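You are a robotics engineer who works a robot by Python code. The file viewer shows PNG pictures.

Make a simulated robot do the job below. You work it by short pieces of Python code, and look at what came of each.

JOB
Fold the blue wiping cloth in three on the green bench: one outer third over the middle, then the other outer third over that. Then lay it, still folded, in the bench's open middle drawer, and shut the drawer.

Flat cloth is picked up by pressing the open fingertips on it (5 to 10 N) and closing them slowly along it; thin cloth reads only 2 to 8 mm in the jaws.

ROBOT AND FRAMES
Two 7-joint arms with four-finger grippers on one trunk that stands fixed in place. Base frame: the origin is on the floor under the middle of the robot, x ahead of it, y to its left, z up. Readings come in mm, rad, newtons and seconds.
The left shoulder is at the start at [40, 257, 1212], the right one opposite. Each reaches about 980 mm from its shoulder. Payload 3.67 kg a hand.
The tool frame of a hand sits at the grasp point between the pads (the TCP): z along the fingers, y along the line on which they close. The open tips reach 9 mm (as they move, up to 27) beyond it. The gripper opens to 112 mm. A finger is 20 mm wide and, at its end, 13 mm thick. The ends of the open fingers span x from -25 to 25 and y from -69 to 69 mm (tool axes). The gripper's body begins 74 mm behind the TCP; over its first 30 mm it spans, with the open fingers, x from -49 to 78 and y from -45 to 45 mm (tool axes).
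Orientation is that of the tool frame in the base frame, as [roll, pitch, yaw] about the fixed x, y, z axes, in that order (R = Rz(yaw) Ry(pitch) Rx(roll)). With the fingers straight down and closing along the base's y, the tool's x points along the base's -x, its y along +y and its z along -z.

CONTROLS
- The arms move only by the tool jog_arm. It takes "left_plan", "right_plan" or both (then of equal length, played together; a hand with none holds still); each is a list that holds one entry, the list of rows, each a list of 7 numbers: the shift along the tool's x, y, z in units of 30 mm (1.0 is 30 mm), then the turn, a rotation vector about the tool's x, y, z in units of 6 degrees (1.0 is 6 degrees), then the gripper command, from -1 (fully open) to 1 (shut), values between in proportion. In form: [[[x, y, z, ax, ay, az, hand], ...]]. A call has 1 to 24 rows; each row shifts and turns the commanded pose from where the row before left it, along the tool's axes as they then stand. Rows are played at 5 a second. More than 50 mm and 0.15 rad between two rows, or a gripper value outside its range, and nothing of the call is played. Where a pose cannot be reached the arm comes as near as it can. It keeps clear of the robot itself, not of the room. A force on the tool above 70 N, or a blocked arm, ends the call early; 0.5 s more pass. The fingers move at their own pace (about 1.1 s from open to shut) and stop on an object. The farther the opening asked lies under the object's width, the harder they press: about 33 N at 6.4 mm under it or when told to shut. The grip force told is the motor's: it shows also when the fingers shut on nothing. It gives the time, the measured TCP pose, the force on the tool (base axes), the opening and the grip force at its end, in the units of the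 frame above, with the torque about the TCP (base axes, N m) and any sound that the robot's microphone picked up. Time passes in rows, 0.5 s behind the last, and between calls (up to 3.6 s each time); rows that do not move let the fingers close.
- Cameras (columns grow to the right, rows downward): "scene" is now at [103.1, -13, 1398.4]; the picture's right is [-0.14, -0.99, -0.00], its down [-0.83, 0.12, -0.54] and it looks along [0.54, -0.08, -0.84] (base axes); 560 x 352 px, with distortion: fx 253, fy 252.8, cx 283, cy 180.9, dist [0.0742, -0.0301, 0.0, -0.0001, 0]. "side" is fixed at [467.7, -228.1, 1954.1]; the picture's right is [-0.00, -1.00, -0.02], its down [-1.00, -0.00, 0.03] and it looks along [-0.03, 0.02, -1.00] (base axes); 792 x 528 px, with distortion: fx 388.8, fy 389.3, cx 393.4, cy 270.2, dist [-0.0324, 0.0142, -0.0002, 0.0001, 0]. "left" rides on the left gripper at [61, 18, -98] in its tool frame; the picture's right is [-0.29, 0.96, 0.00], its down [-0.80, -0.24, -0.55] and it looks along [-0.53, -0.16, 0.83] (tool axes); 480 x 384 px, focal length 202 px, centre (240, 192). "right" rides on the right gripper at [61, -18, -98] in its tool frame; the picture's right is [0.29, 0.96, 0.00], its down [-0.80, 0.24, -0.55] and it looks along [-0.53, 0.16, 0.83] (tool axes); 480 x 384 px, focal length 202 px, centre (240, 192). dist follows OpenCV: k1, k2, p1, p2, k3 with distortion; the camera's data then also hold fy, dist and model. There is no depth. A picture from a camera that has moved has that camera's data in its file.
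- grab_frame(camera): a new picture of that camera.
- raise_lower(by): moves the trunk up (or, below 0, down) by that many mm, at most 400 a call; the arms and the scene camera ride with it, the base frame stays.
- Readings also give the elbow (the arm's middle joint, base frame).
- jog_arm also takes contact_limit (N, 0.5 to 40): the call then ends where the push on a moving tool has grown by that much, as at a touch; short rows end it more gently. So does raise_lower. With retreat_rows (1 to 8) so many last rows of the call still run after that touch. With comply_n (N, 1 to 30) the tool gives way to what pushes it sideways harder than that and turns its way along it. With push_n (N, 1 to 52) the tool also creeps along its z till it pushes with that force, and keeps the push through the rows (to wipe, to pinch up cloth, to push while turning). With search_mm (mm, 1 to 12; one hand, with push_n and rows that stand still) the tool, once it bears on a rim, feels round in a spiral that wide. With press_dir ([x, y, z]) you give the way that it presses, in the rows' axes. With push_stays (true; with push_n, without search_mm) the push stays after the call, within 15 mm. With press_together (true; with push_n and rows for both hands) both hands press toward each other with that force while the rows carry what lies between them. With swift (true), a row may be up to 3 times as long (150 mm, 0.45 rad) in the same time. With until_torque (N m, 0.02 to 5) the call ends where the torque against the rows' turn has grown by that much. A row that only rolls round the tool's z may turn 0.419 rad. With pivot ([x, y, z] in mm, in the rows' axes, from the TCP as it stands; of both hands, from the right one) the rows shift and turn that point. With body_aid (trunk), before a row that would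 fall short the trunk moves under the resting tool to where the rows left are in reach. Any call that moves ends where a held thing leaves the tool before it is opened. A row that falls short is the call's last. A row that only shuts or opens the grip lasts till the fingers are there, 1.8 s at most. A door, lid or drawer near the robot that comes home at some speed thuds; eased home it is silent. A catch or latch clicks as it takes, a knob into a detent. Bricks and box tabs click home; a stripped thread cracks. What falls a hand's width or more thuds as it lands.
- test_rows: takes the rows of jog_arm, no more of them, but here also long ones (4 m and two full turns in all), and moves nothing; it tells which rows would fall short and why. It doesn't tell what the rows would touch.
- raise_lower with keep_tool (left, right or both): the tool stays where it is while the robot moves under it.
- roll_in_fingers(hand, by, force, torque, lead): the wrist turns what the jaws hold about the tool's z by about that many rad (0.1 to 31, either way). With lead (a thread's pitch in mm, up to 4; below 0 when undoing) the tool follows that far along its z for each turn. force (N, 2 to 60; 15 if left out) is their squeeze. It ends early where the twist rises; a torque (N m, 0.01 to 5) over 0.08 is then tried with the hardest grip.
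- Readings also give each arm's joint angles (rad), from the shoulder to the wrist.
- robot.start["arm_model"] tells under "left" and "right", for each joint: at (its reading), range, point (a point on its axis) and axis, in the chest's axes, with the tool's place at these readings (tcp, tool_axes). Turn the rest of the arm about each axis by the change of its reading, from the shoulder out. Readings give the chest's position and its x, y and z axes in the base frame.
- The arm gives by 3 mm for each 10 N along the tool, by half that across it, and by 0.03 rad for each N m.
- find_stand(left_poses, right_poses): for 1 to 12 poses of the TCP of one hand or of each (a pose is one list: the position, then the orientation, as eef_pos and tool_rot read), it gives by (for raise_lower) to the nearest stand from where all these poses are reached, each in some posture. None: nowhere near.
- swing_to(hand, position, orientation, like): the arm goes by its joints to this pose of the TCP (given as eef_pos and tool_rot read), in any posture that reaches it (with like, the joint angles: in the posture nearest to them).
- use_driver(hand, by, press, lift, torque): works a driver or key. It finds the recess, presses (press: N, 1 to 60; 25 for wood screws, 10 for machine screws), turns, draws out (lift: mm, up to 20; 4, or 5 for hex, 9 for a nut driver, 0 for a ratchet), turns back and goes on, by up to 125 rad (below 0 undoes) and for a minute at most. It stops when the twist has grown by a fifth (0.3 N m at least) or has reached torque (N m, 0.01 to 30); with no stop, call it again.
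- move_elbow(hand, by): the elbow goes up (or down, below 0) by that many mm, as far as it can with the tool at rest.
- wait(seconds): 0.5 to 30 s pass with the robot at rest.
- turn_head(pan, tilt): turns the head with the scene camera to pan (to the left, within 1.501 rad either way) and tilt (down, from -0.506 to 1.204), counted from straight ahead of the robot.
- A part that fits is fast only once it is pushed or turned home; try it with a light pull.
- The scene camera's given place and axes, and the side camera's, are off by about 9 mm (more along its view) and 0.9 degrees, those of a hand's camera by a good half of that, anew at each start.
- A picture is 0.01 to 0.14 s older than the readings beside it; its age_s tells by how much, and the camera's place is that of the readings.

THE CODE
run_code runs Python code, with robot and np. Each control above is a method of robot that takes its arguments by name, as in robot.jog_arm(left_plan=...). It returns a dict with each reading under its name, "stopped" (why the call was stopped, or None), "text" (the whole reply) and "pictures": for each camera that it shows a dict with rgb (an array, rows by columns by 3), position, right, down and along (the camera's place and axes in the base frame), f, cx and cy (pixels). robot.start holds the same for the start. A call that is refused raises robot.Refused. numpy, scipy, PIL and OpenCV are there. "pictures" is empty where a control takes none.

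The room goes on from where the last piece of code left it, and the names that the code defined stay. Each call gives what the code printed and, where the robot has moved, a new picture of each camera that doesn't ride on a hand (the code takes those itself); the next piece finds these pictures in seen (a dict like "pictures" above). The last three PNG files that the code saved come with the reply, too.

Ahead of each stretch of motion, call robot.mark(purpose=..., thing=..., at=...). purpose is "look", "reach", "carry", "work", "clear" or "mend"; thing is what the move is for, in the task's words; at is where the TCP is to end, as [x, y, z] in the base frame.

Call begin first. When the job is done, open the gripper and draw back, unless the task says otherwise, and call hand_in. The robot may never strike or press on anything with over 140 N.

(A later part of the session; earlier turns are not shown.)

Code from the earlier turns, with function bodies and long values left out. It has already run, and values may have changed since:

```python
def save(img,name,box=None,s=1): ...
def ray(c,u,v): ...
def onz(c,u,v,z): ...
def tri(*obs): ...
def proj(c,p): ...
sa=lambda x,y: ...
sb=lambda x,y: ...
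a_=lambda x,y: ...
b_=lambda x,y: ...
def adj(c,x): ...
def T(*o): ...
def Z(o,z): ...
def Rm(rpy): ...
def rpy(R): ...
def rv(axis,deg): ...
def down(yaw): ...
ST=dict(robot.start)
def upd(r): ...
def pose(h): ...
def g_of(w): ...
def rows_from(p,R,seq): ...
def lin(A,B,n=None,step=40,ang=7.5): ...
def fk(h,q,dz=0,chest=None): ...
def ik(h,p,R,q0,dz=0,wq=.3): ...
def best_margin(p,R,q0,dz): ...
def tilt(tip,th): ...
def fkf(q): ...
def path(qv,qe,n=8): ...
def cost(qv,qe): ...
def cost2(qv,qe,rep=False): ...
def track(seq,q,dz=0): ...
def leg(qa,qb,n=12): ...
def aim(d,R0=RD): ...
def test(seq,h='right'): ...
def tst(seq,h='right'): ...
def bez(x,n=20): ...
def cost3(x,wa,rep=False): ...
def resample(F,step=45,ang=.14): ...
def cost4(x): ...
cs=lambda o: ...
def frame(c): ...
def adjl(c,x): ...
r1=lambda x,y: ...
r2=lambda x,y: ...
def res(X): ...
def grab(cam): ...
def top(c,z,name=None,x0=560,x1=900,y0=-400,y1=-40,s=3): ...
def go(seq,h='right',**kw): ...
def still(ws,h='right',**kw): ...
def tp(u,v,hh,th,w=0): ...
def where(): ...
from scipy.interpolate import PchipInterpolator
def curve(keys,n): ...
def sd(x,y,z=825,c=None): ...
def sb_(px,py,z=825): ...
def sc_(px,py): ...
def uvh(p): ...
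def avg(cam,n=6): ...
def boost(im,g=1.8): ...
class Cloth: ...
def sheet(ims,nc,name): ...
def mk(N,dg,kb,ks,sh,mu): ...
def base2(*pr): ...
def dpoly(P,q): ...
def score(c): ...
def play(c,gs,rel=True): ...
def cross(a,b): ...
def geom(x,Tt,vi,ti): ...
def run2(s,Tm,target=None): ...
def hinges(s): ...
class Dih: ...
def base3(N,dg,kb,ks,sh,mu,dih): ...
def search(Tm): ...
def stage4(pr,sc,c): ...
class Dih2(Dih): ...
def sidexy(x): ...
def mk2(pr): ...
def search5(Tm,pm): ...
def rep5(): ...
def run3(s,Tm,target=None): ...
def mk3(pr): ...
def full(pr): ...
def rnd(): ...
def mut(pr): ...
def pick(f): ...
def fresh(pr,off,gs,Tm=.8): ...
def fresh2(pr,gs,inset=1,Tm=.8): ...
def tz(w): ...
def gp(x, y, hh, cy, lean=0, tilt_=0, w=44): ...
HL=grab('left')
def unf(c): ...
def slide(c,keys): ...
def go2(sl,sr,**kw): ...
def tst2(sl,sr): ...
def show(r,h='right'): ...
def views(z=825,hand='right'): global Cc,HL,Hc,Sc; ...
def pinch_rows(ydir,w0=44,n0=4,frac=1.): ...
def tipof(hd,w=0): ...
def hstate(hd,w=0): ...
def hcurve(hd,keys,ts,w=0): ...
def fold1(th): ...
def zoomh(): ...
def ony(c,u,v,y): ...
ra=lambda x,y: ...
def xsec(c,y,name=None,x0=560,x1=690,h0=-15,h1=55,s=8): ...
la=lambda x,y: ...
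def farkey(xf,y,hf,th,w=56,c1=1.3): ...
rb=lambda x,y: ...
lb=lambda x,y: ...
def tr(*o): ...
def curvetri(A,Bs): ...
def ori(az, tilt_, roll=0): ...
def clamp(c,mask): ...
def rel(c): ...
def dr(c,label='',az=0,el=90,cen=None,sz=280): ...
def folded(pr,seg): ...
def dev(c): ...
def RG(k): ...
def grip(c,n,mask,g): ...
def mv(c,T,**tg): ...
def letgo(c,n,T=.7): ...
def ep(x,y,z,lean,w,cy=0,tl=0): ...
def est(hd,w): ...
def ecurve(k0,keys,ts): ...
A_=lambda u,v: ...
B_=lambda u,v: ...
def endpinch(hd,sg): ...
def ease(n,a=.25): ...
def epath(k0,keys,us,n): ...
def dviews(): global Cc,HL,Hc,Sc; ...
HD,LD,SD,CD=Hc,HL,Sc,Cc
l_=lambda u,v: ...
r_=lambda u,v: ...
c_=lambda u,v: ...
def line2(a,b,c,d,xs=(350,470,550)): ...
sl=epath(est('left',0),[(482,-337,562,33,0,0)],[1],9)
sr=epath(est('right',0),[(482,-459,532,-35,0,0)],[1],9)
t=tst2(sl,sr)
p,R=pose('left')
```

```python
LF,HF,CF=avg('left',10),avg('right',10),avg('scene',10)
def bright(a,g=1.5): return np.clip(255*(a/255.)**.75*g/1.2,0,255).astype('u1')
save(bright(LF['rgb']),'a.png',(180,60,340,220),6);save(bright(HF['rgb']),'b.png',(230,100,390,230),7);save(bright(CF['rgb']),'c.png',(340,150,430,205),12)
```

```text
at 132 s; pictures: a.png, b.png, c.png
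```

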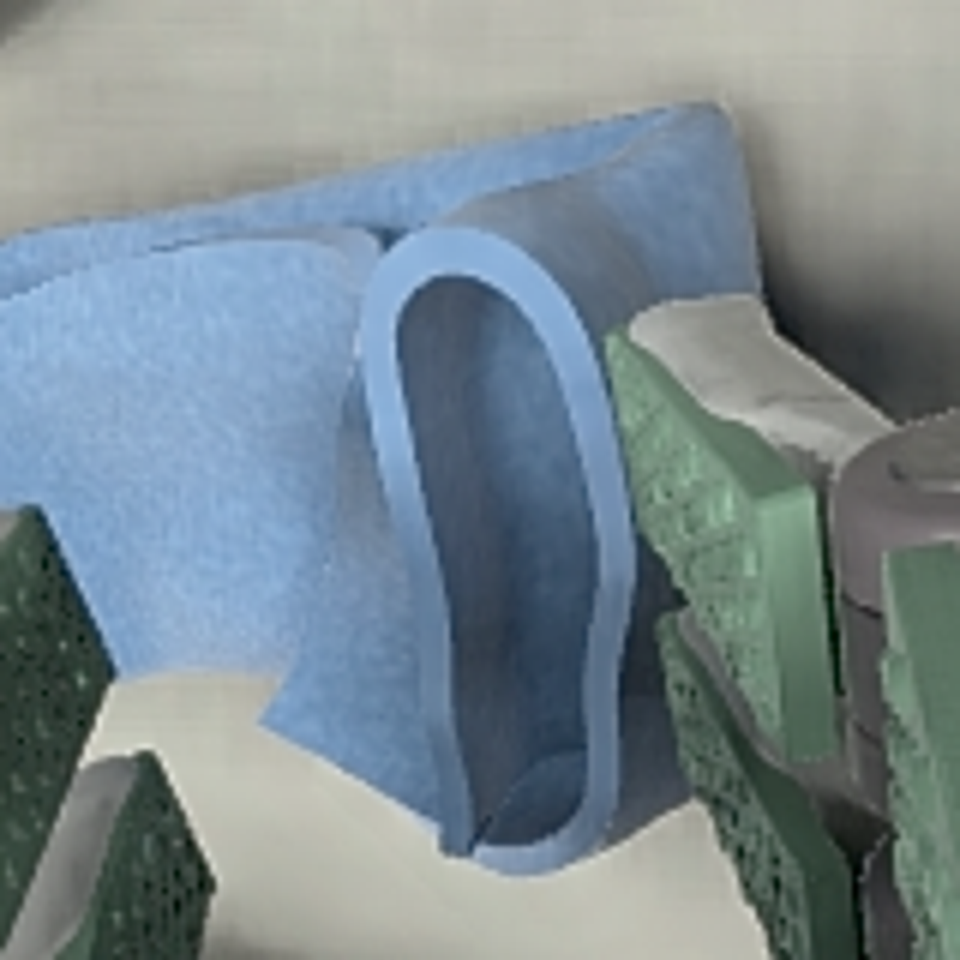

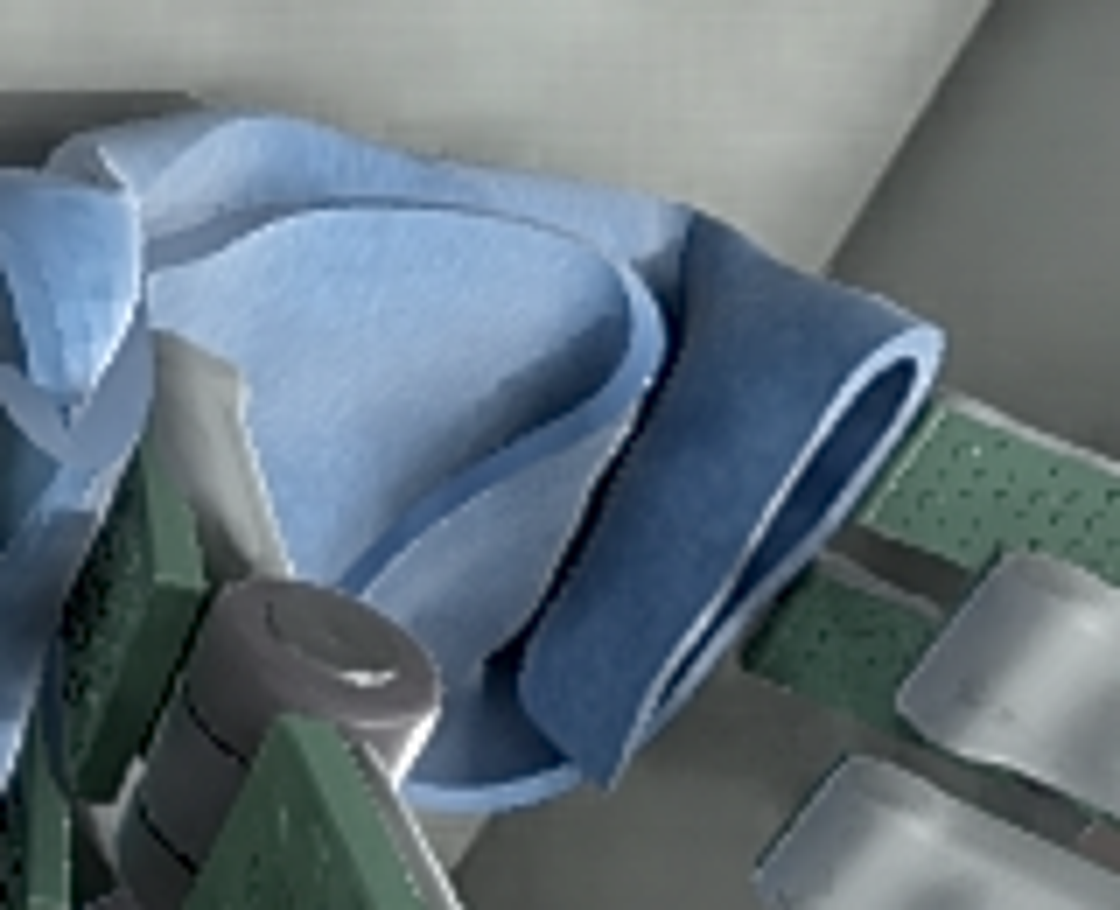

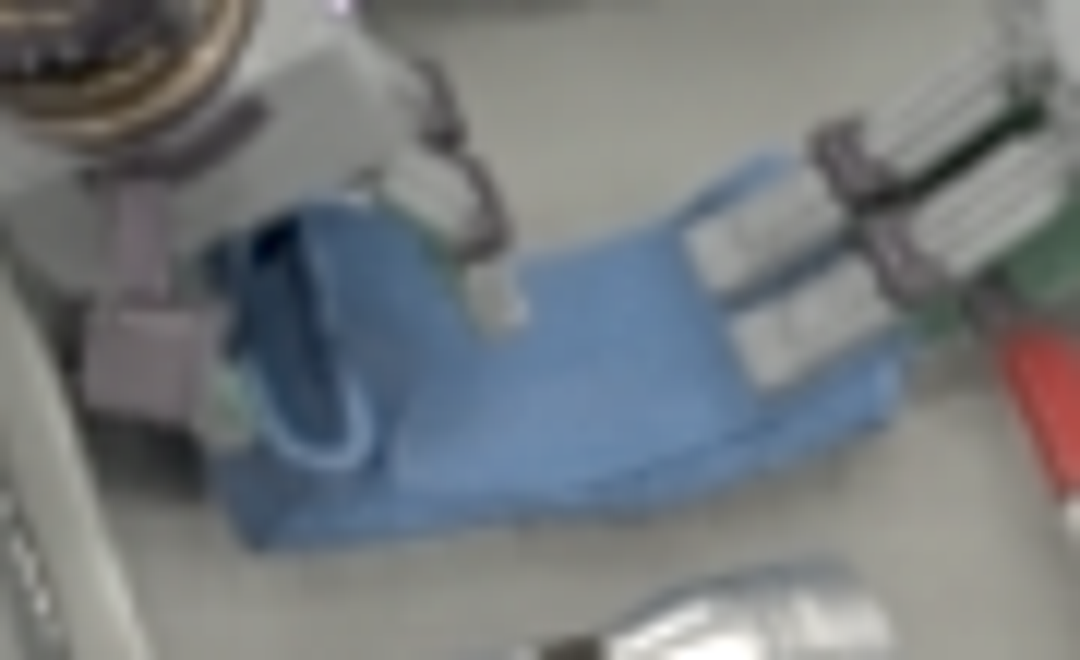

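```python
A_=lambda u,v:(LF,180+u/6-.5,60+v/6-.5);B_=lambda u,v:(HF,230+u/7-.5,100+v/7-.5);C_=lambda u,v:(CF,340+u/12-.5,150+v/12-.5)
print('rim near',tri(A_(445,240),B_(930,335)),tri(A_(445,240),B_(930,335),C_(325,458)))
print('inner corner',tri(A_(455,855),B_(600,790)))
print('kink',tri(A_(700,108),B_(690,205)),tri(A_(715,105),C_(255,548)))
print('pad corner',tri(A_(607,338),B_(935,400)));p,R=pose('left');print(p+tz(56)*R[:,2]+28*R[:,1]+25*R[:,0])
# curves: match by nearest rays
def curve(P,n=60):
    c=P[0][0];U_=np.array([q[1:] for q in P]);s=np.r_[0,np.cumsum(np.linalg.norm(np.diff(U_,axis=0),axis=1))];return [(c,*u) for u in PchipInterpolator(s,U_)(np.linspace(0,s[-1],n))]
cr=curve([B_(*u) for u in [(160,275),(300,215),(450,205),(580,240),(640,300),(635,380),(560,430),(450,490),(350,585),(290,660)]],200)
for u in [(100,255),(300,235),(372,240),(375,270),(352,380),(340,480),(320,590),(290,670),(258,720)]:
    res=[tri(A_(*u),b) for b in cr];e=np.array([r[1][0] for r in res]);I=[i for i in range(len(e)) if e[i]<1.5 and e[i]==e[max(0,i-12):i+12].min()]
    print(u,[(i,res[i][0].tolist()) for i in I][:6])
SF=avg('side',12);SF['rgb']=bright(SF['rgb']);top(SF,530,'a.png',s=5,x0=420,x1=570,y0=-500,y1=-280)
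for z in (520,530,540,550): print(z,onz(*A_(258,720),z).round(1),((proj(HF,onz(*A_(258,720),z))+.5-[230,100])*7).round(),((proj(CF,onz(*A_(258,720),z))+.5-[340,150])*12).round())
```

```text
rim near (array([ 450.5, -324.8,  551.6]), [0.2, 0.2]) (array([ 450.7, -325.5,  552. ]), [0.9, 0.1, 0.9])
inner corner (array([ 526.1, -343.6,  554.9]), [0.6, 0.6])
kink (array([ 451. , -317. ,  506.3]), [0.1, 0.1]) (array([ 450.4, -316.8,  508.9]), [2.3, 2.3])
pad corner (array([ 460.6, -310. ,  552.5]), [0.2, 0.2])
[ 458.971 -312.759  553.324]
(100, 255) [(61, [449.2, -397.6, 525.1]), (62, [449.1, -397.1, 525.5]), (63, [449.0, -396.7, 525.9]), (71, [448.5, -393.0, 529.3]), (72, [448.5, -392.6, 529.8]), (73, [448.4, -392.1, 530.2])]
(300, 235) [(58, [455.1, -376.1, 507.4]), (77, [453.3, -367.9, 517.8]), (78, [453.2, -367.5, 518.3])]
(372, 240) [(48, [459.8, -372.2, 496.3]), (87, [455.4, -356.2, 518.8])]
(375, 270) [(28, [466.3, -380.6, 485.8]), (96, [457.8, -352.8, 524.5])]
(352, 380) [(115, [468.4, -355.0, 532.3])]
(340, 480) [(144, [484.1, -366.8, 526.2])]
(320, 590) [(177, [503.6, -380.4, 522.8])]
(290, 670) [(199, [517.2, -390.4, 525.0])]
(258, 720) []
520 [ 532.6 -408.2  520. ] [[143. 741.]] [[484. 231.]]
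530 [ 525.  -397.2  530. ] [[259. 733.]] [[466. 237.]]
540 [ 517.3 -386.1  540. ] [[380. 724.]] [[448. 244.]]
550 [ 509.6 -375.1  550. ] [[504. 715.]] [[430. 251.]]
at 132 s; pictures: a.png
```

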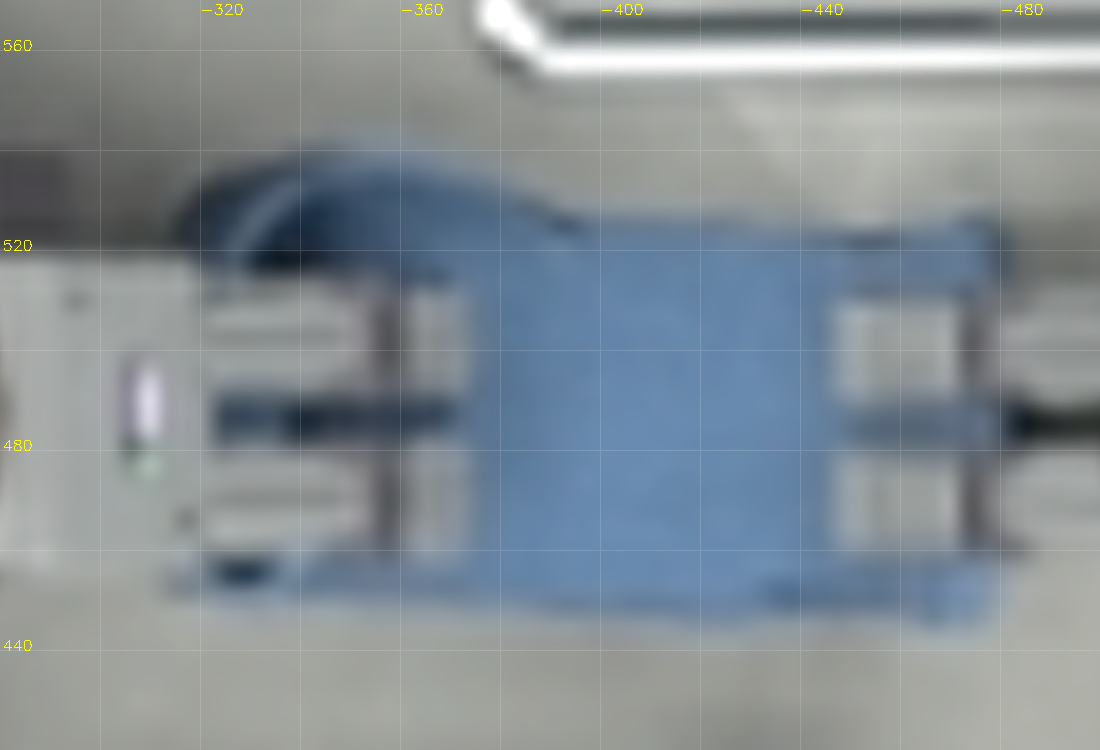

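```python
p,R=pose('left')
go([(p-R[:,2]*b+R[:,1]*d,R,56) for b,d in [(6,1),(16,2),(26,2)]],'left')
dviews()
```

```text
left stopped: None t 133.4 eef_pos=[482.9, -306.9, 609.2] tool_rot=[-2.561, -0.001, 3.141] ft_force=[-1.0, 0.7, 0.5] opening=55.6 gripper_force=0.1 joint angles=[1.391, -0.164, -1.972, 1.162, -1.4, 0.597, -1.902]
at 134 s; pictures: scene, side, a.png, b.png, c.png
```

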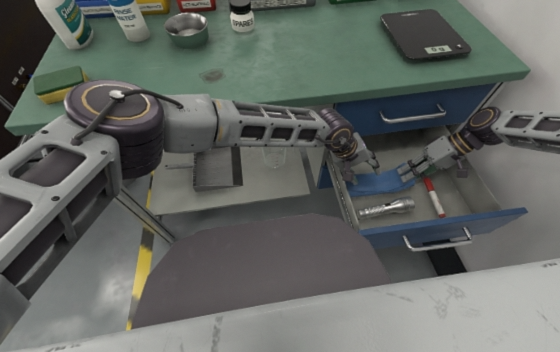

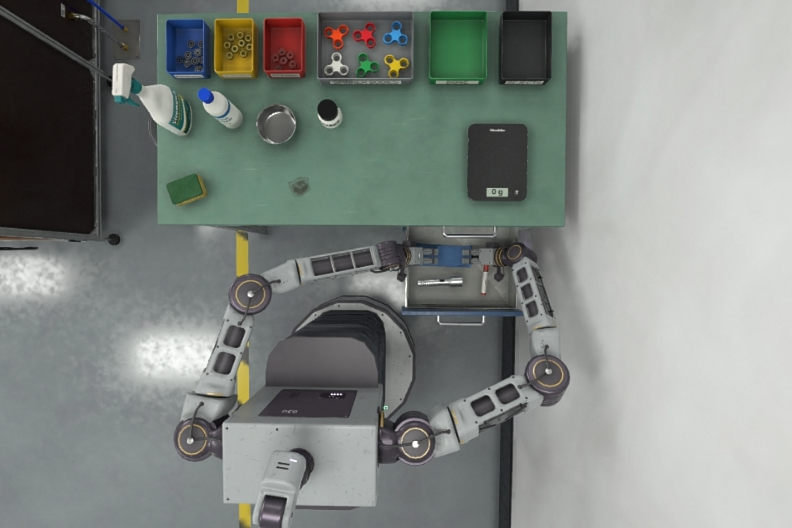

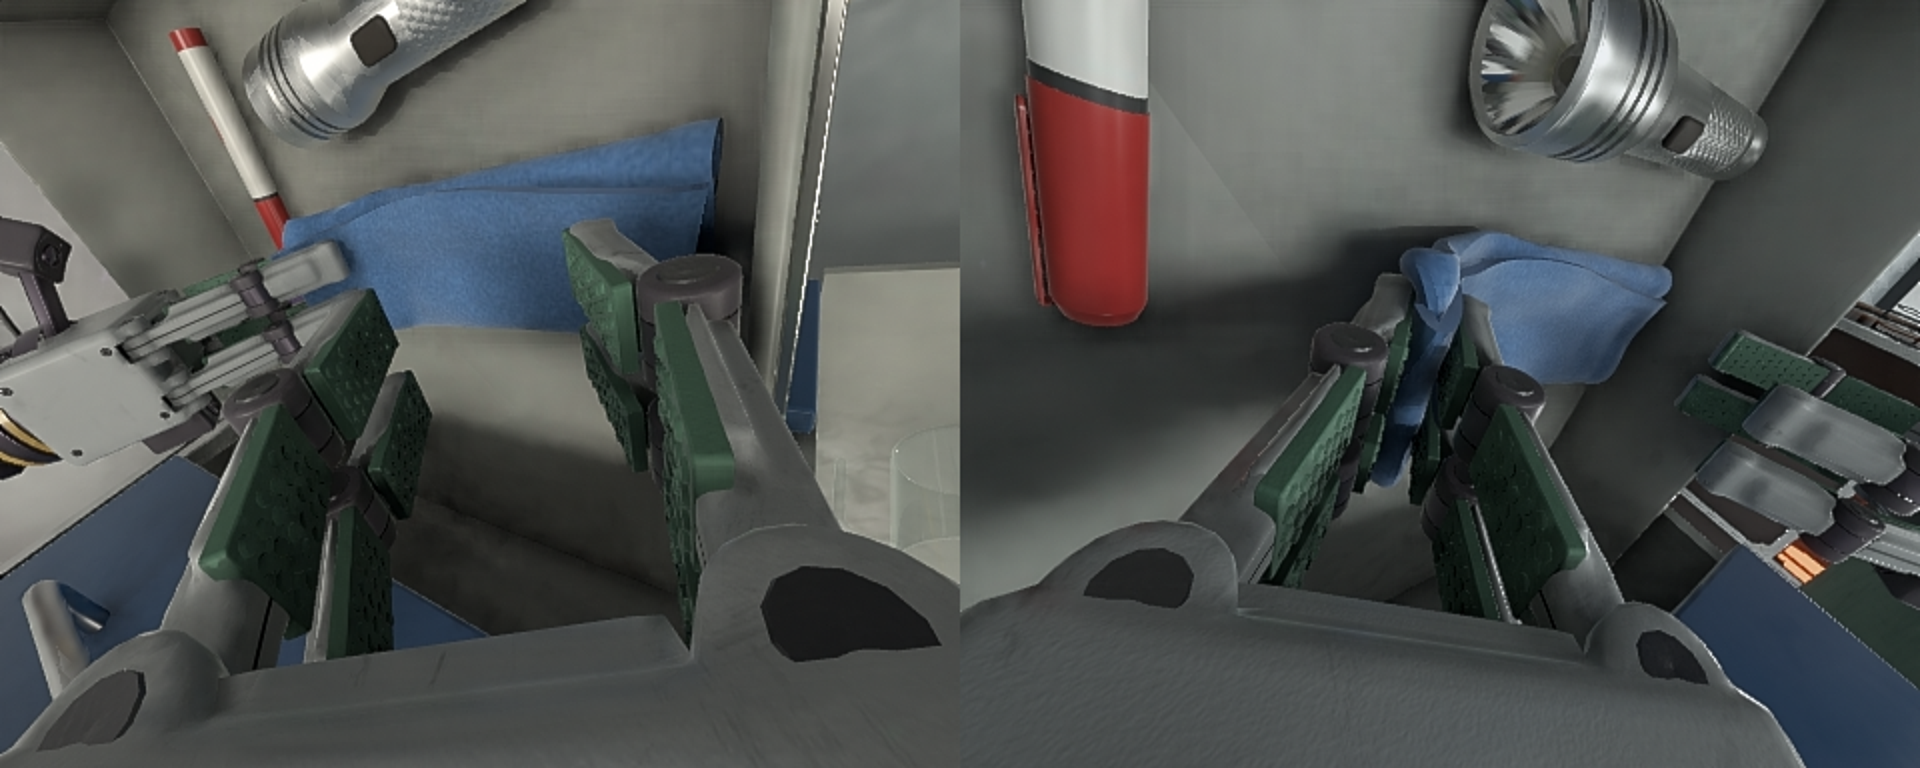

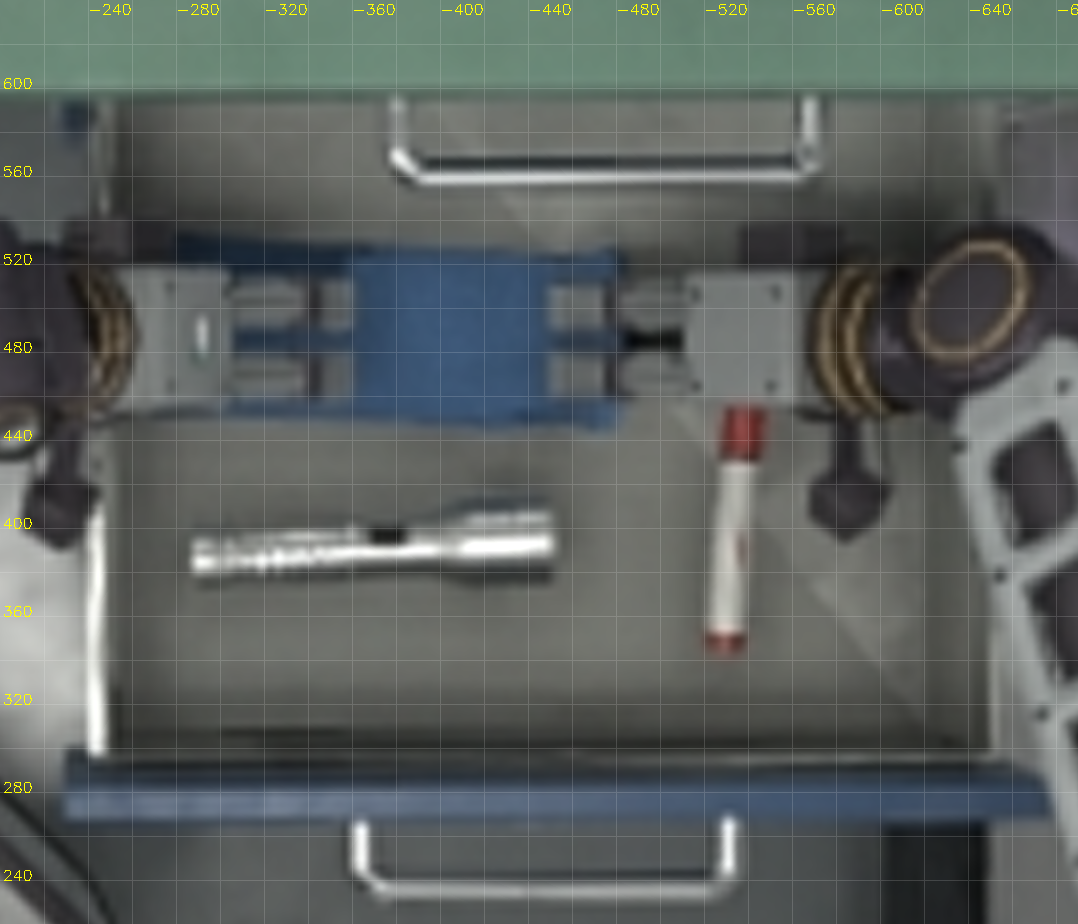

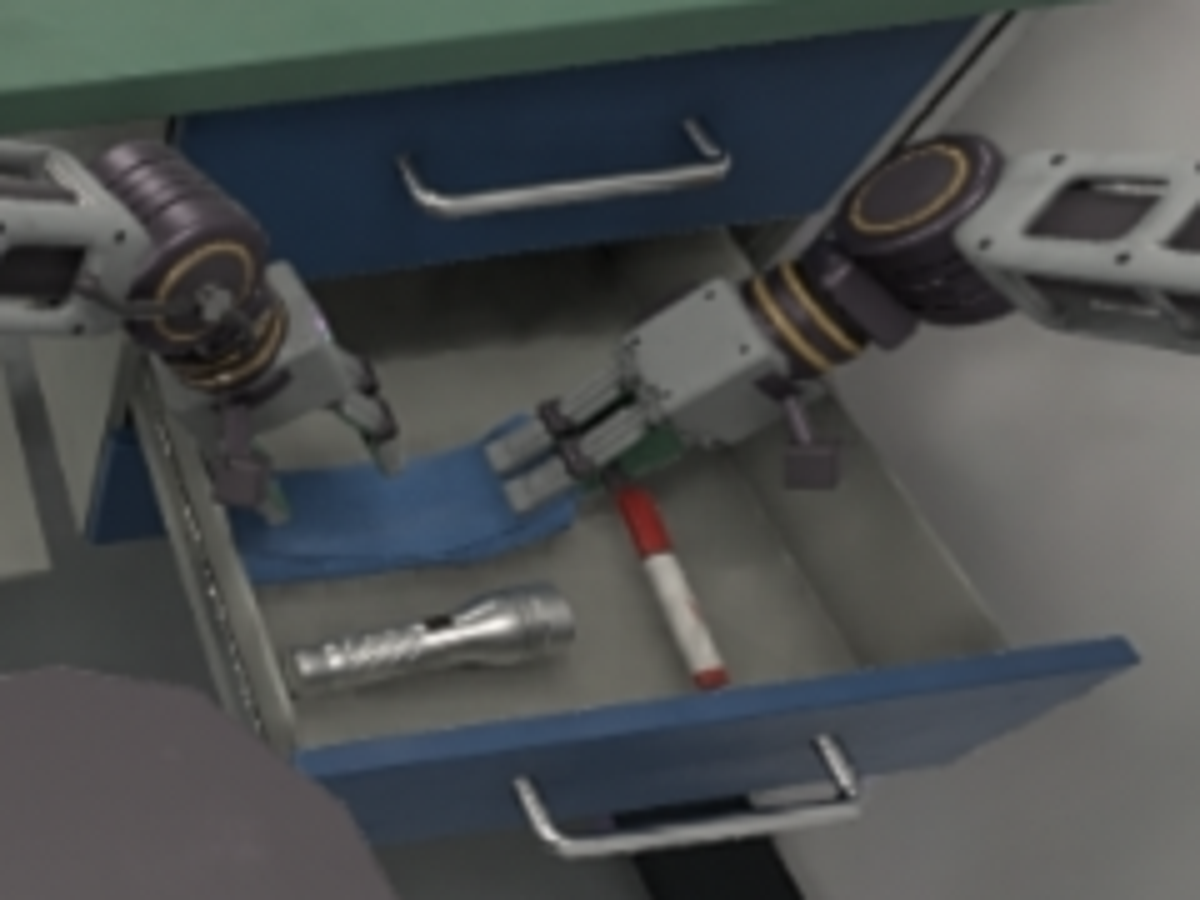

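```python
def outer(y,z,ln,w):
    p,R,_=ep(483,y,z,ln,w);return (p+w/2*R[:,1],R,w)
sr=[outer(*k) for k in [(-466,528,-35,22),(-472,527,-35,34),(-481,526,-35,45),(-492,527,-34,50),(-505,534,-32,50),(-515,546,-29,50),(-520,560,-26,50)]]
t=tst(sr);print(t);assert t=='every row is in reach'
robot.mark(purpose='clear',thing='right end of the folded blue cloth',at=[float(v) for v in sr[-1][0]])
go(sr)
dviews()
```

```text
every row is in reach
right stopped: None t 135.3 eef_pos=[482.9, -507.7, 592.5] tool_rot=[2.686, 0.0, -3.139] ft_force=[0.5, -0.1, 0.2] opening=49.9 gripper_force=0.1 joint angles=[1.503, 1.358, -2.075, 1.445, 2.166, -1.033, -0.215]
at 135 s; pictures: scene, side, a.png, b.png, c.png
```

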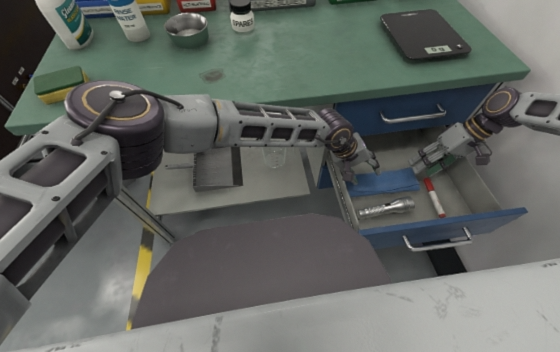

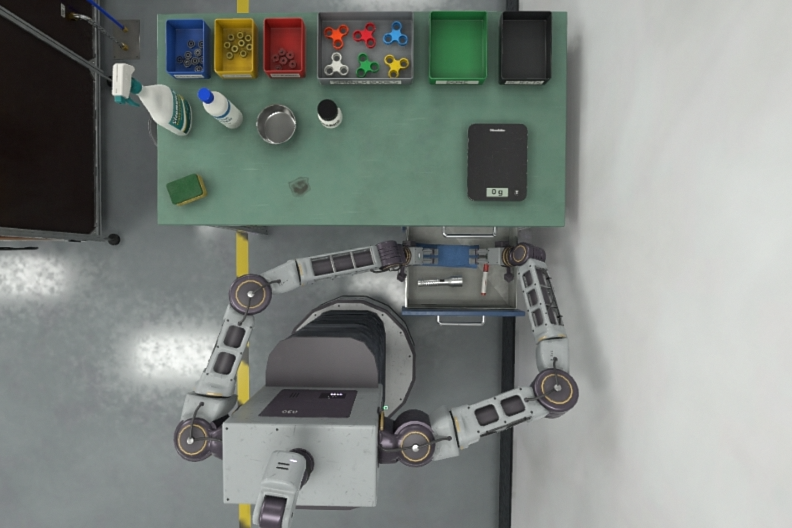

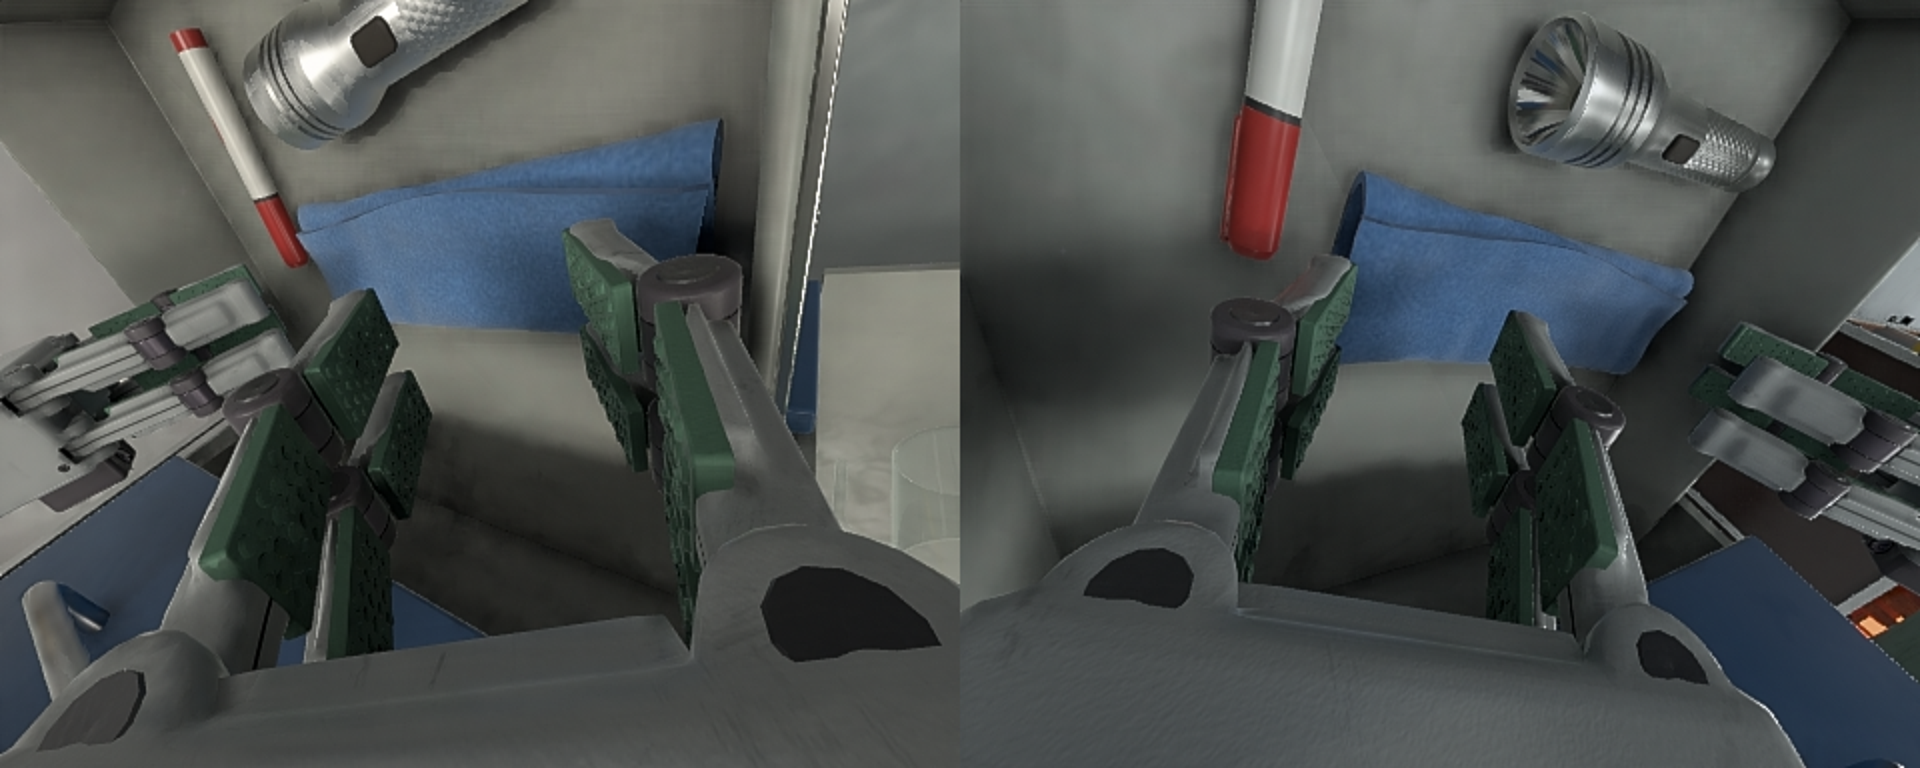

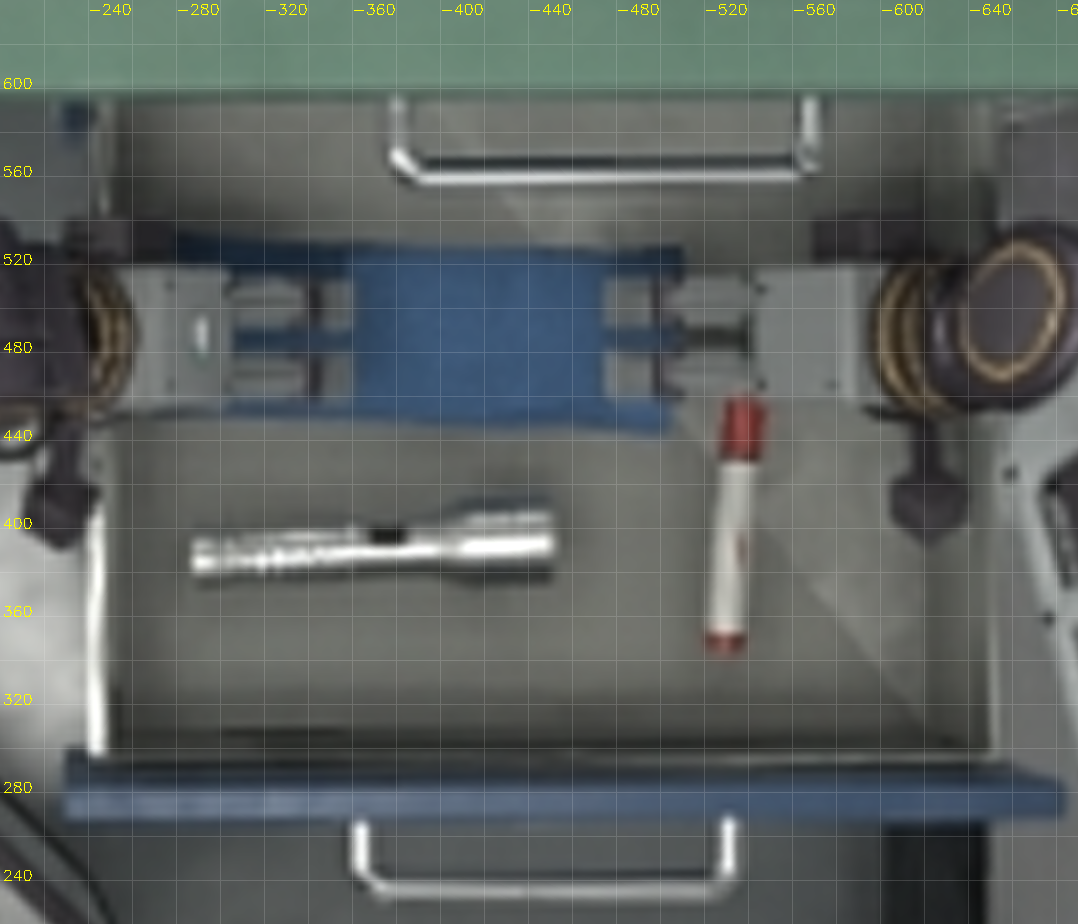

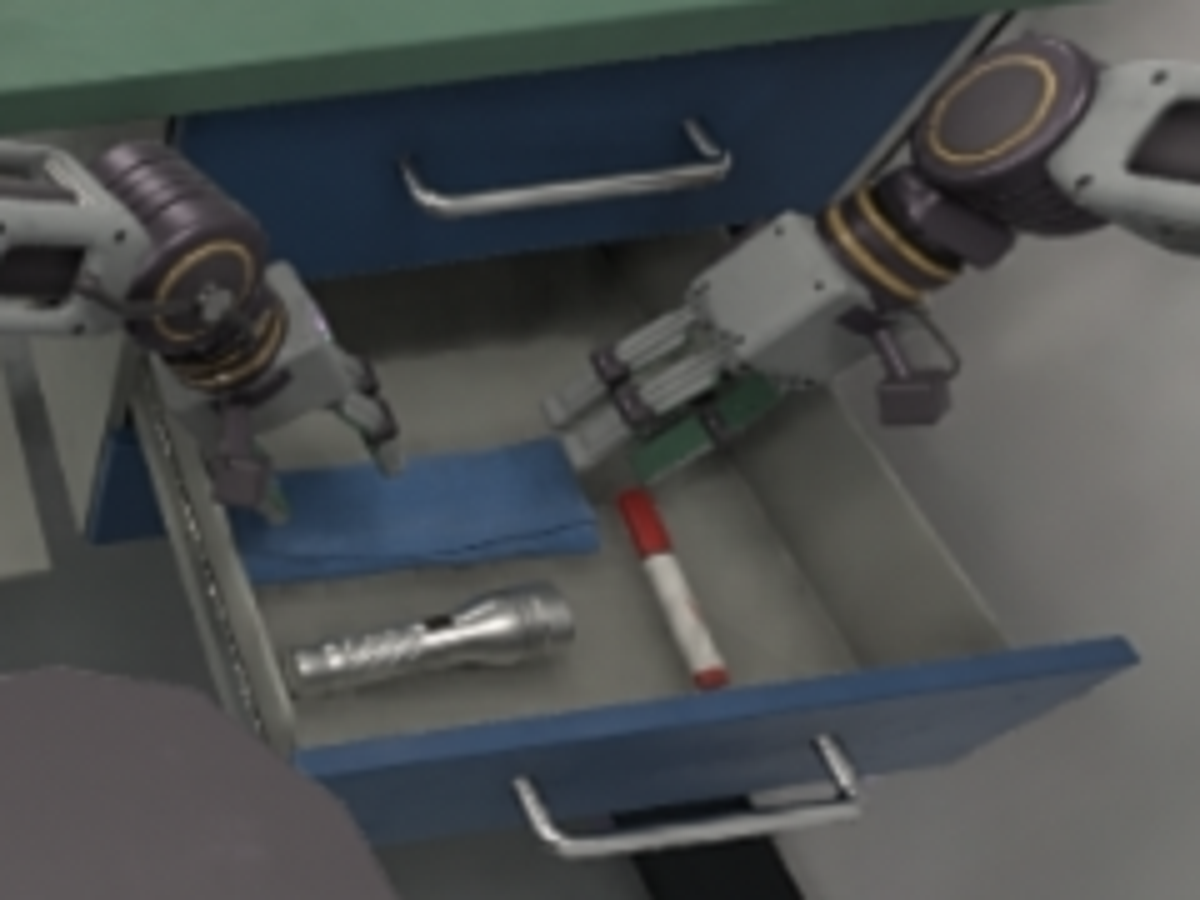

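```python
S0d,C0d=Sc,Cc
keys=[('up',ep(400,-470,660,-15,50,0,-5)),('over',ep(270,-440,665,0,50,0,-10)),('behind',ep(200,-438,630,0,50,0,-12)),('down',ep(210,-438,558,0,50,0,-15)),('mid',ep(370,-438,558,0,50,0,-18)),('home',ep(525,-438,556,0,50,0,-22)),('back',ep(420,-438,600,0,90,0,-22))]
for dz in (0,90,130,170):
    print('dz',dz);qq=np.array(ST['right_joint angles']);p,R=pose('right');P=(p+[0,0,dz],R,50)
    for n,K in keys:
        for s in lin(P,K): qq,e=ik('right',s[0],s[1],qq,dz)
        P=K;pts=fk('right',qq,dz)[2]
        print(n,np.round(qq,2),round(e,1),'elbow',np.round(pts[3]),'wrist',np.round(pts[5]))
print(tst([k for n,k in keys]))
```

```text
dz 0
up [ 1.62  1.75 -1.95  2.01  1.67 -1.13  0.18] 0.0 elbow [   5. -609. 1017.] wrist [ 379. -534.  897.]
over [ 2.2   2.49 -2.4   2.51  0.94 -1.58  0.17] 5.9 elbow [-163. -487.  854.] wrist [ 232. -445.  905.]
behind [ 1.82  2.57 -2.32  2.51  0.98 -1.22  0.07] 27.8 elbow [-229. -469.  940.] wrist [ 163. -464.  857.]
down [ 1.83  2.56 -2.54  2.46  0.72 -1.02  0.15] 0.0 elbow [-229. -466.  932.] wrist [ 146. -438.  795.]
mid [ 1.91  1.82 -2.57  2.22  0.84 -0.86  0.69] 0.0 elbow [ -18. -603.  982.] wrist [ 294. -438.  792.]
home [ 1.82  1.28 -2.49  1.87  1.04 -0.62  0.89] 0.0 elbow [ 160. -589. 1035.] wrist [ 433. -438.  784.]
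back [ 1.87  1.72 -2.44  2.19  0.89 -0.84  0.73] 0.0 elbow [  14. -609.  997.] wrist [ 331. -438.  821.]
dz 90
up [ 1.52  1.63 -2.08  1.89  1.66 -0.89  0.14] 0.0 elbow [  45. -611. 1104.] wrist [ 379. -534.  897.]
over [ 1.41  1.97 -2.16  2.39  0.91 -0.9   0.61] 0.0 elbow [ -76. -592. 1121.] wrist [ 227. -440.  907.]
behind [ 1.35  2.11 -2.33  2.42  0.66 -0.73  0.65] 0.0 elbow [-122. -572. 1134.] wrist [ 149. -438.  870.]
down [ 1.43  1.86 -2.57  2.24  0.34 -0.58  1.04] 0.0 elbow [ -49. -600. 1106.] wrist [ 146. -438.  795.]
mid [ 1.53  1.48 -2.47  2.03  0.6  -0.58  1.12] 0.0 elbow [  90. -606. 1093.] wrist [ 294. -438.  792.]
home [ 1.53  1.13 -2.4   1.69  0.87 -0.46  1.09] 0.0 elbow [ 208. -566. 1090.] wrist [ 433. -438.  784.]
back [ 1.59  1.47 -2.42  2.02  0.67 -0.59  1.07] 0.0 elbow [  94. -606. 1097.] wrist [ 331. -438.  821.]
dz 130
up [ 1.48  1.55 -2.14  1.83  1.68 -0.79  0.12] 0.0 elbow [  70. -609. 1140.] wrist [ 379. -534.  897.]
over [ 1.4   1.87 -2.24  2.31  0.82 -0.81  0.71] 0.0 elbow [ -44. -601. 1155.] wrist [ 227. -440.  907.]
behind [ 1.37  1.97 -2.44  2.33  0.54 -0.66  0.81] 0.0 elbow [ -83. -590. 1160.] wrist [ 149. -438.  870.]
down [ 1.31  1.64 -2.57  2.13  0.11 -0.53  1.42] 0.0 elbow [  24. -610. 1136.] wrist [ 146. -438.  795.]
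mid [ 1.42  1.35 -2.46  1.93  0.47 -0.5   1.33] 0.0 elbow [ 130. -597. 1121.] wrist [ 294. -438.  792.]
home [ 1.46  1.03 -2.44  1.58  0.78 -0.37  1.25] 0.0 elbow [ 234. -548. 1114.] wrist [ 433. -438.  784.]
back [ 1.51  1.36 -2.45  1.93  0.54 -0.51  1.26] 0.0 elbow [ 132. -597. 1130.] wrist [ 331. -438.  821.]
dz 170
up [ 1.43  1.47 -2.2   1.74  1.73 -0.68  0.09] 0.0 elbow [  98. -605. 1173.] wrist [ 379. -534.  897.]
over [ 1.37  1.75 -2.32  2.22  0.73 -0.72  0.84] 0.0 elbow [  -5. -608. 1187.] wrist [ 227. -440.  907.]
behind [ 1.37  1.81 -2.53  2.23  0.39 -0.59  1.04] 0.0 elbow [ -32. -604. 1188.] wrist [ 149. -438.  870.]
down [ 1.16  1.46 -2.51  2.02 -0.08 -0.52  1.73] 0.0 elbow [  81. -605. 1154.] wrist [ 146. -438.  795.]
mid [ 1.35  1.22 -2.5   1.81  0.31 -0.44  1.57] 0.0 elbow [ 169. -581. 1145.] wrist [ 294. -438.  792.]
home [ 1.42  0.9  -2.54  1.47  0.61 -0.28  1.53] 0.0 elbow [ 266. -521. 1139.] wrist [ 433. -438.  784.]
back [ 1.47  1.22 -2.53  1.82  0.37 -0.44  1.53] 0.0 elbow [ 174. -581. 1161.] wrist [ 331. -438.  821.]
right hand would fall short: row 2, 3, 4 (row 2: joint 4 at its end (1 is at the shoulder); short by 9.0 mm and 0.017 rad; another posture of the arm reaches the last pose; with body_aid the robot looks for a place from which the rows are in reach)
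at 135 s; pictures: scene, side
```

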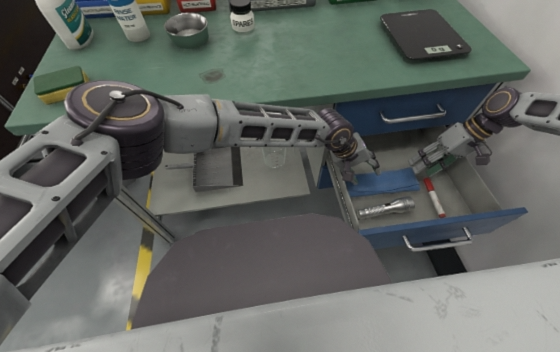

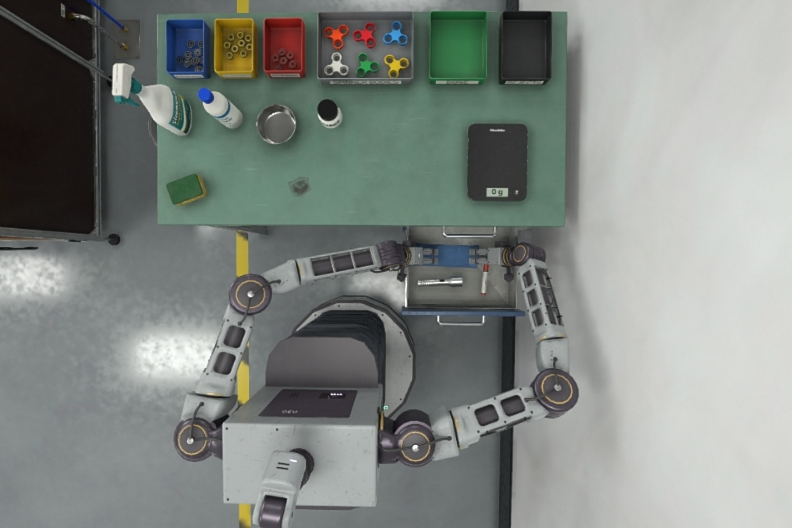

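```python
robot.mark(purpose='clear',thing='folded blue cloth in the drawer',at=[483,-508,742])
r=upd(robot.raise_lower(by=150));show(r,'right');show(r,'left')
assert r['stopped'] is None
sr=epath(est('right',50),[(345,-462,695,-12,50,0,-5),(255,-441,665,-2,50,0,-10),(212,-438,622,0,50,0,-13)],[.48,.8,1],12)
sl=epath(est('left',56),[(450,-160,775,20,75,0,0),(420,10,800,5,90,0,0)],[.5,1],12)
t=tst2(sl,sr);print(t);assert t=='every row is in reach'
robot.mark(purpose='reach',thing='handle of the middle drawer',at=[212,-438,585])
go2(sl,sr)
dviews();save(Cc['rgb'],'c.png',(280,90,520,290),5);print(est('right',50),ST['right_elbow'])
```

```text
right stopped: None t 137.7 eef_pos=[483.0, -507.2, 740.8] tool_rot=[2.684, -0.002, -3.139] ft_force=[0.4, 0.3, 0.4] opening=49.9 gripper_force=0.0 joint angles=[1.531, 1.351, -2.115, 1.442, 2.183, -1.025, -0.225]
left stopped: None t 137.7 eef_pos=[483.4, -307.4, 759.2] tool_rot=[-2.564, -0.005, 3.141] ft_force=[0.5, -0.4, 0.6] opening=55.6 gripper_force=0.0 joint angles=[1.396, -0.169, -1.986, 1.157, -1.377, 0.588, -1.913]
every row is in reach
left stopped: None t 140.7 eef_pos=[417.4, 12.8, 817.1] tool_rot=[-3.054, 0.007, 3.14] ft_force=[-0.1, -0.5, 0.0] opening=89.7 gripper_force=0.0 joint angles=[1.904, 0.356, -2.251, 2.014, -1.504, 0.852, -1.613]
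right stopped: None t 140.7 eef_pos=[207.5, -438.4, 645.4] tool_rot=[-3.14, 0.226, -3.132] ft_force=[0.4, 0.2, -0.4] opening=49.9 gripper_force=0.0 joint angles=[1.007, 1.768, -2.18, 2.255, 0.335, -0.569, 1.164]
[ 212.956 -438.386  621.673    0.091   50.       0.55   -12.949] [-4.4, -605.3, 1188.4]
at 141 s; pictures: scene, side, a.png, b.png, c.png
```

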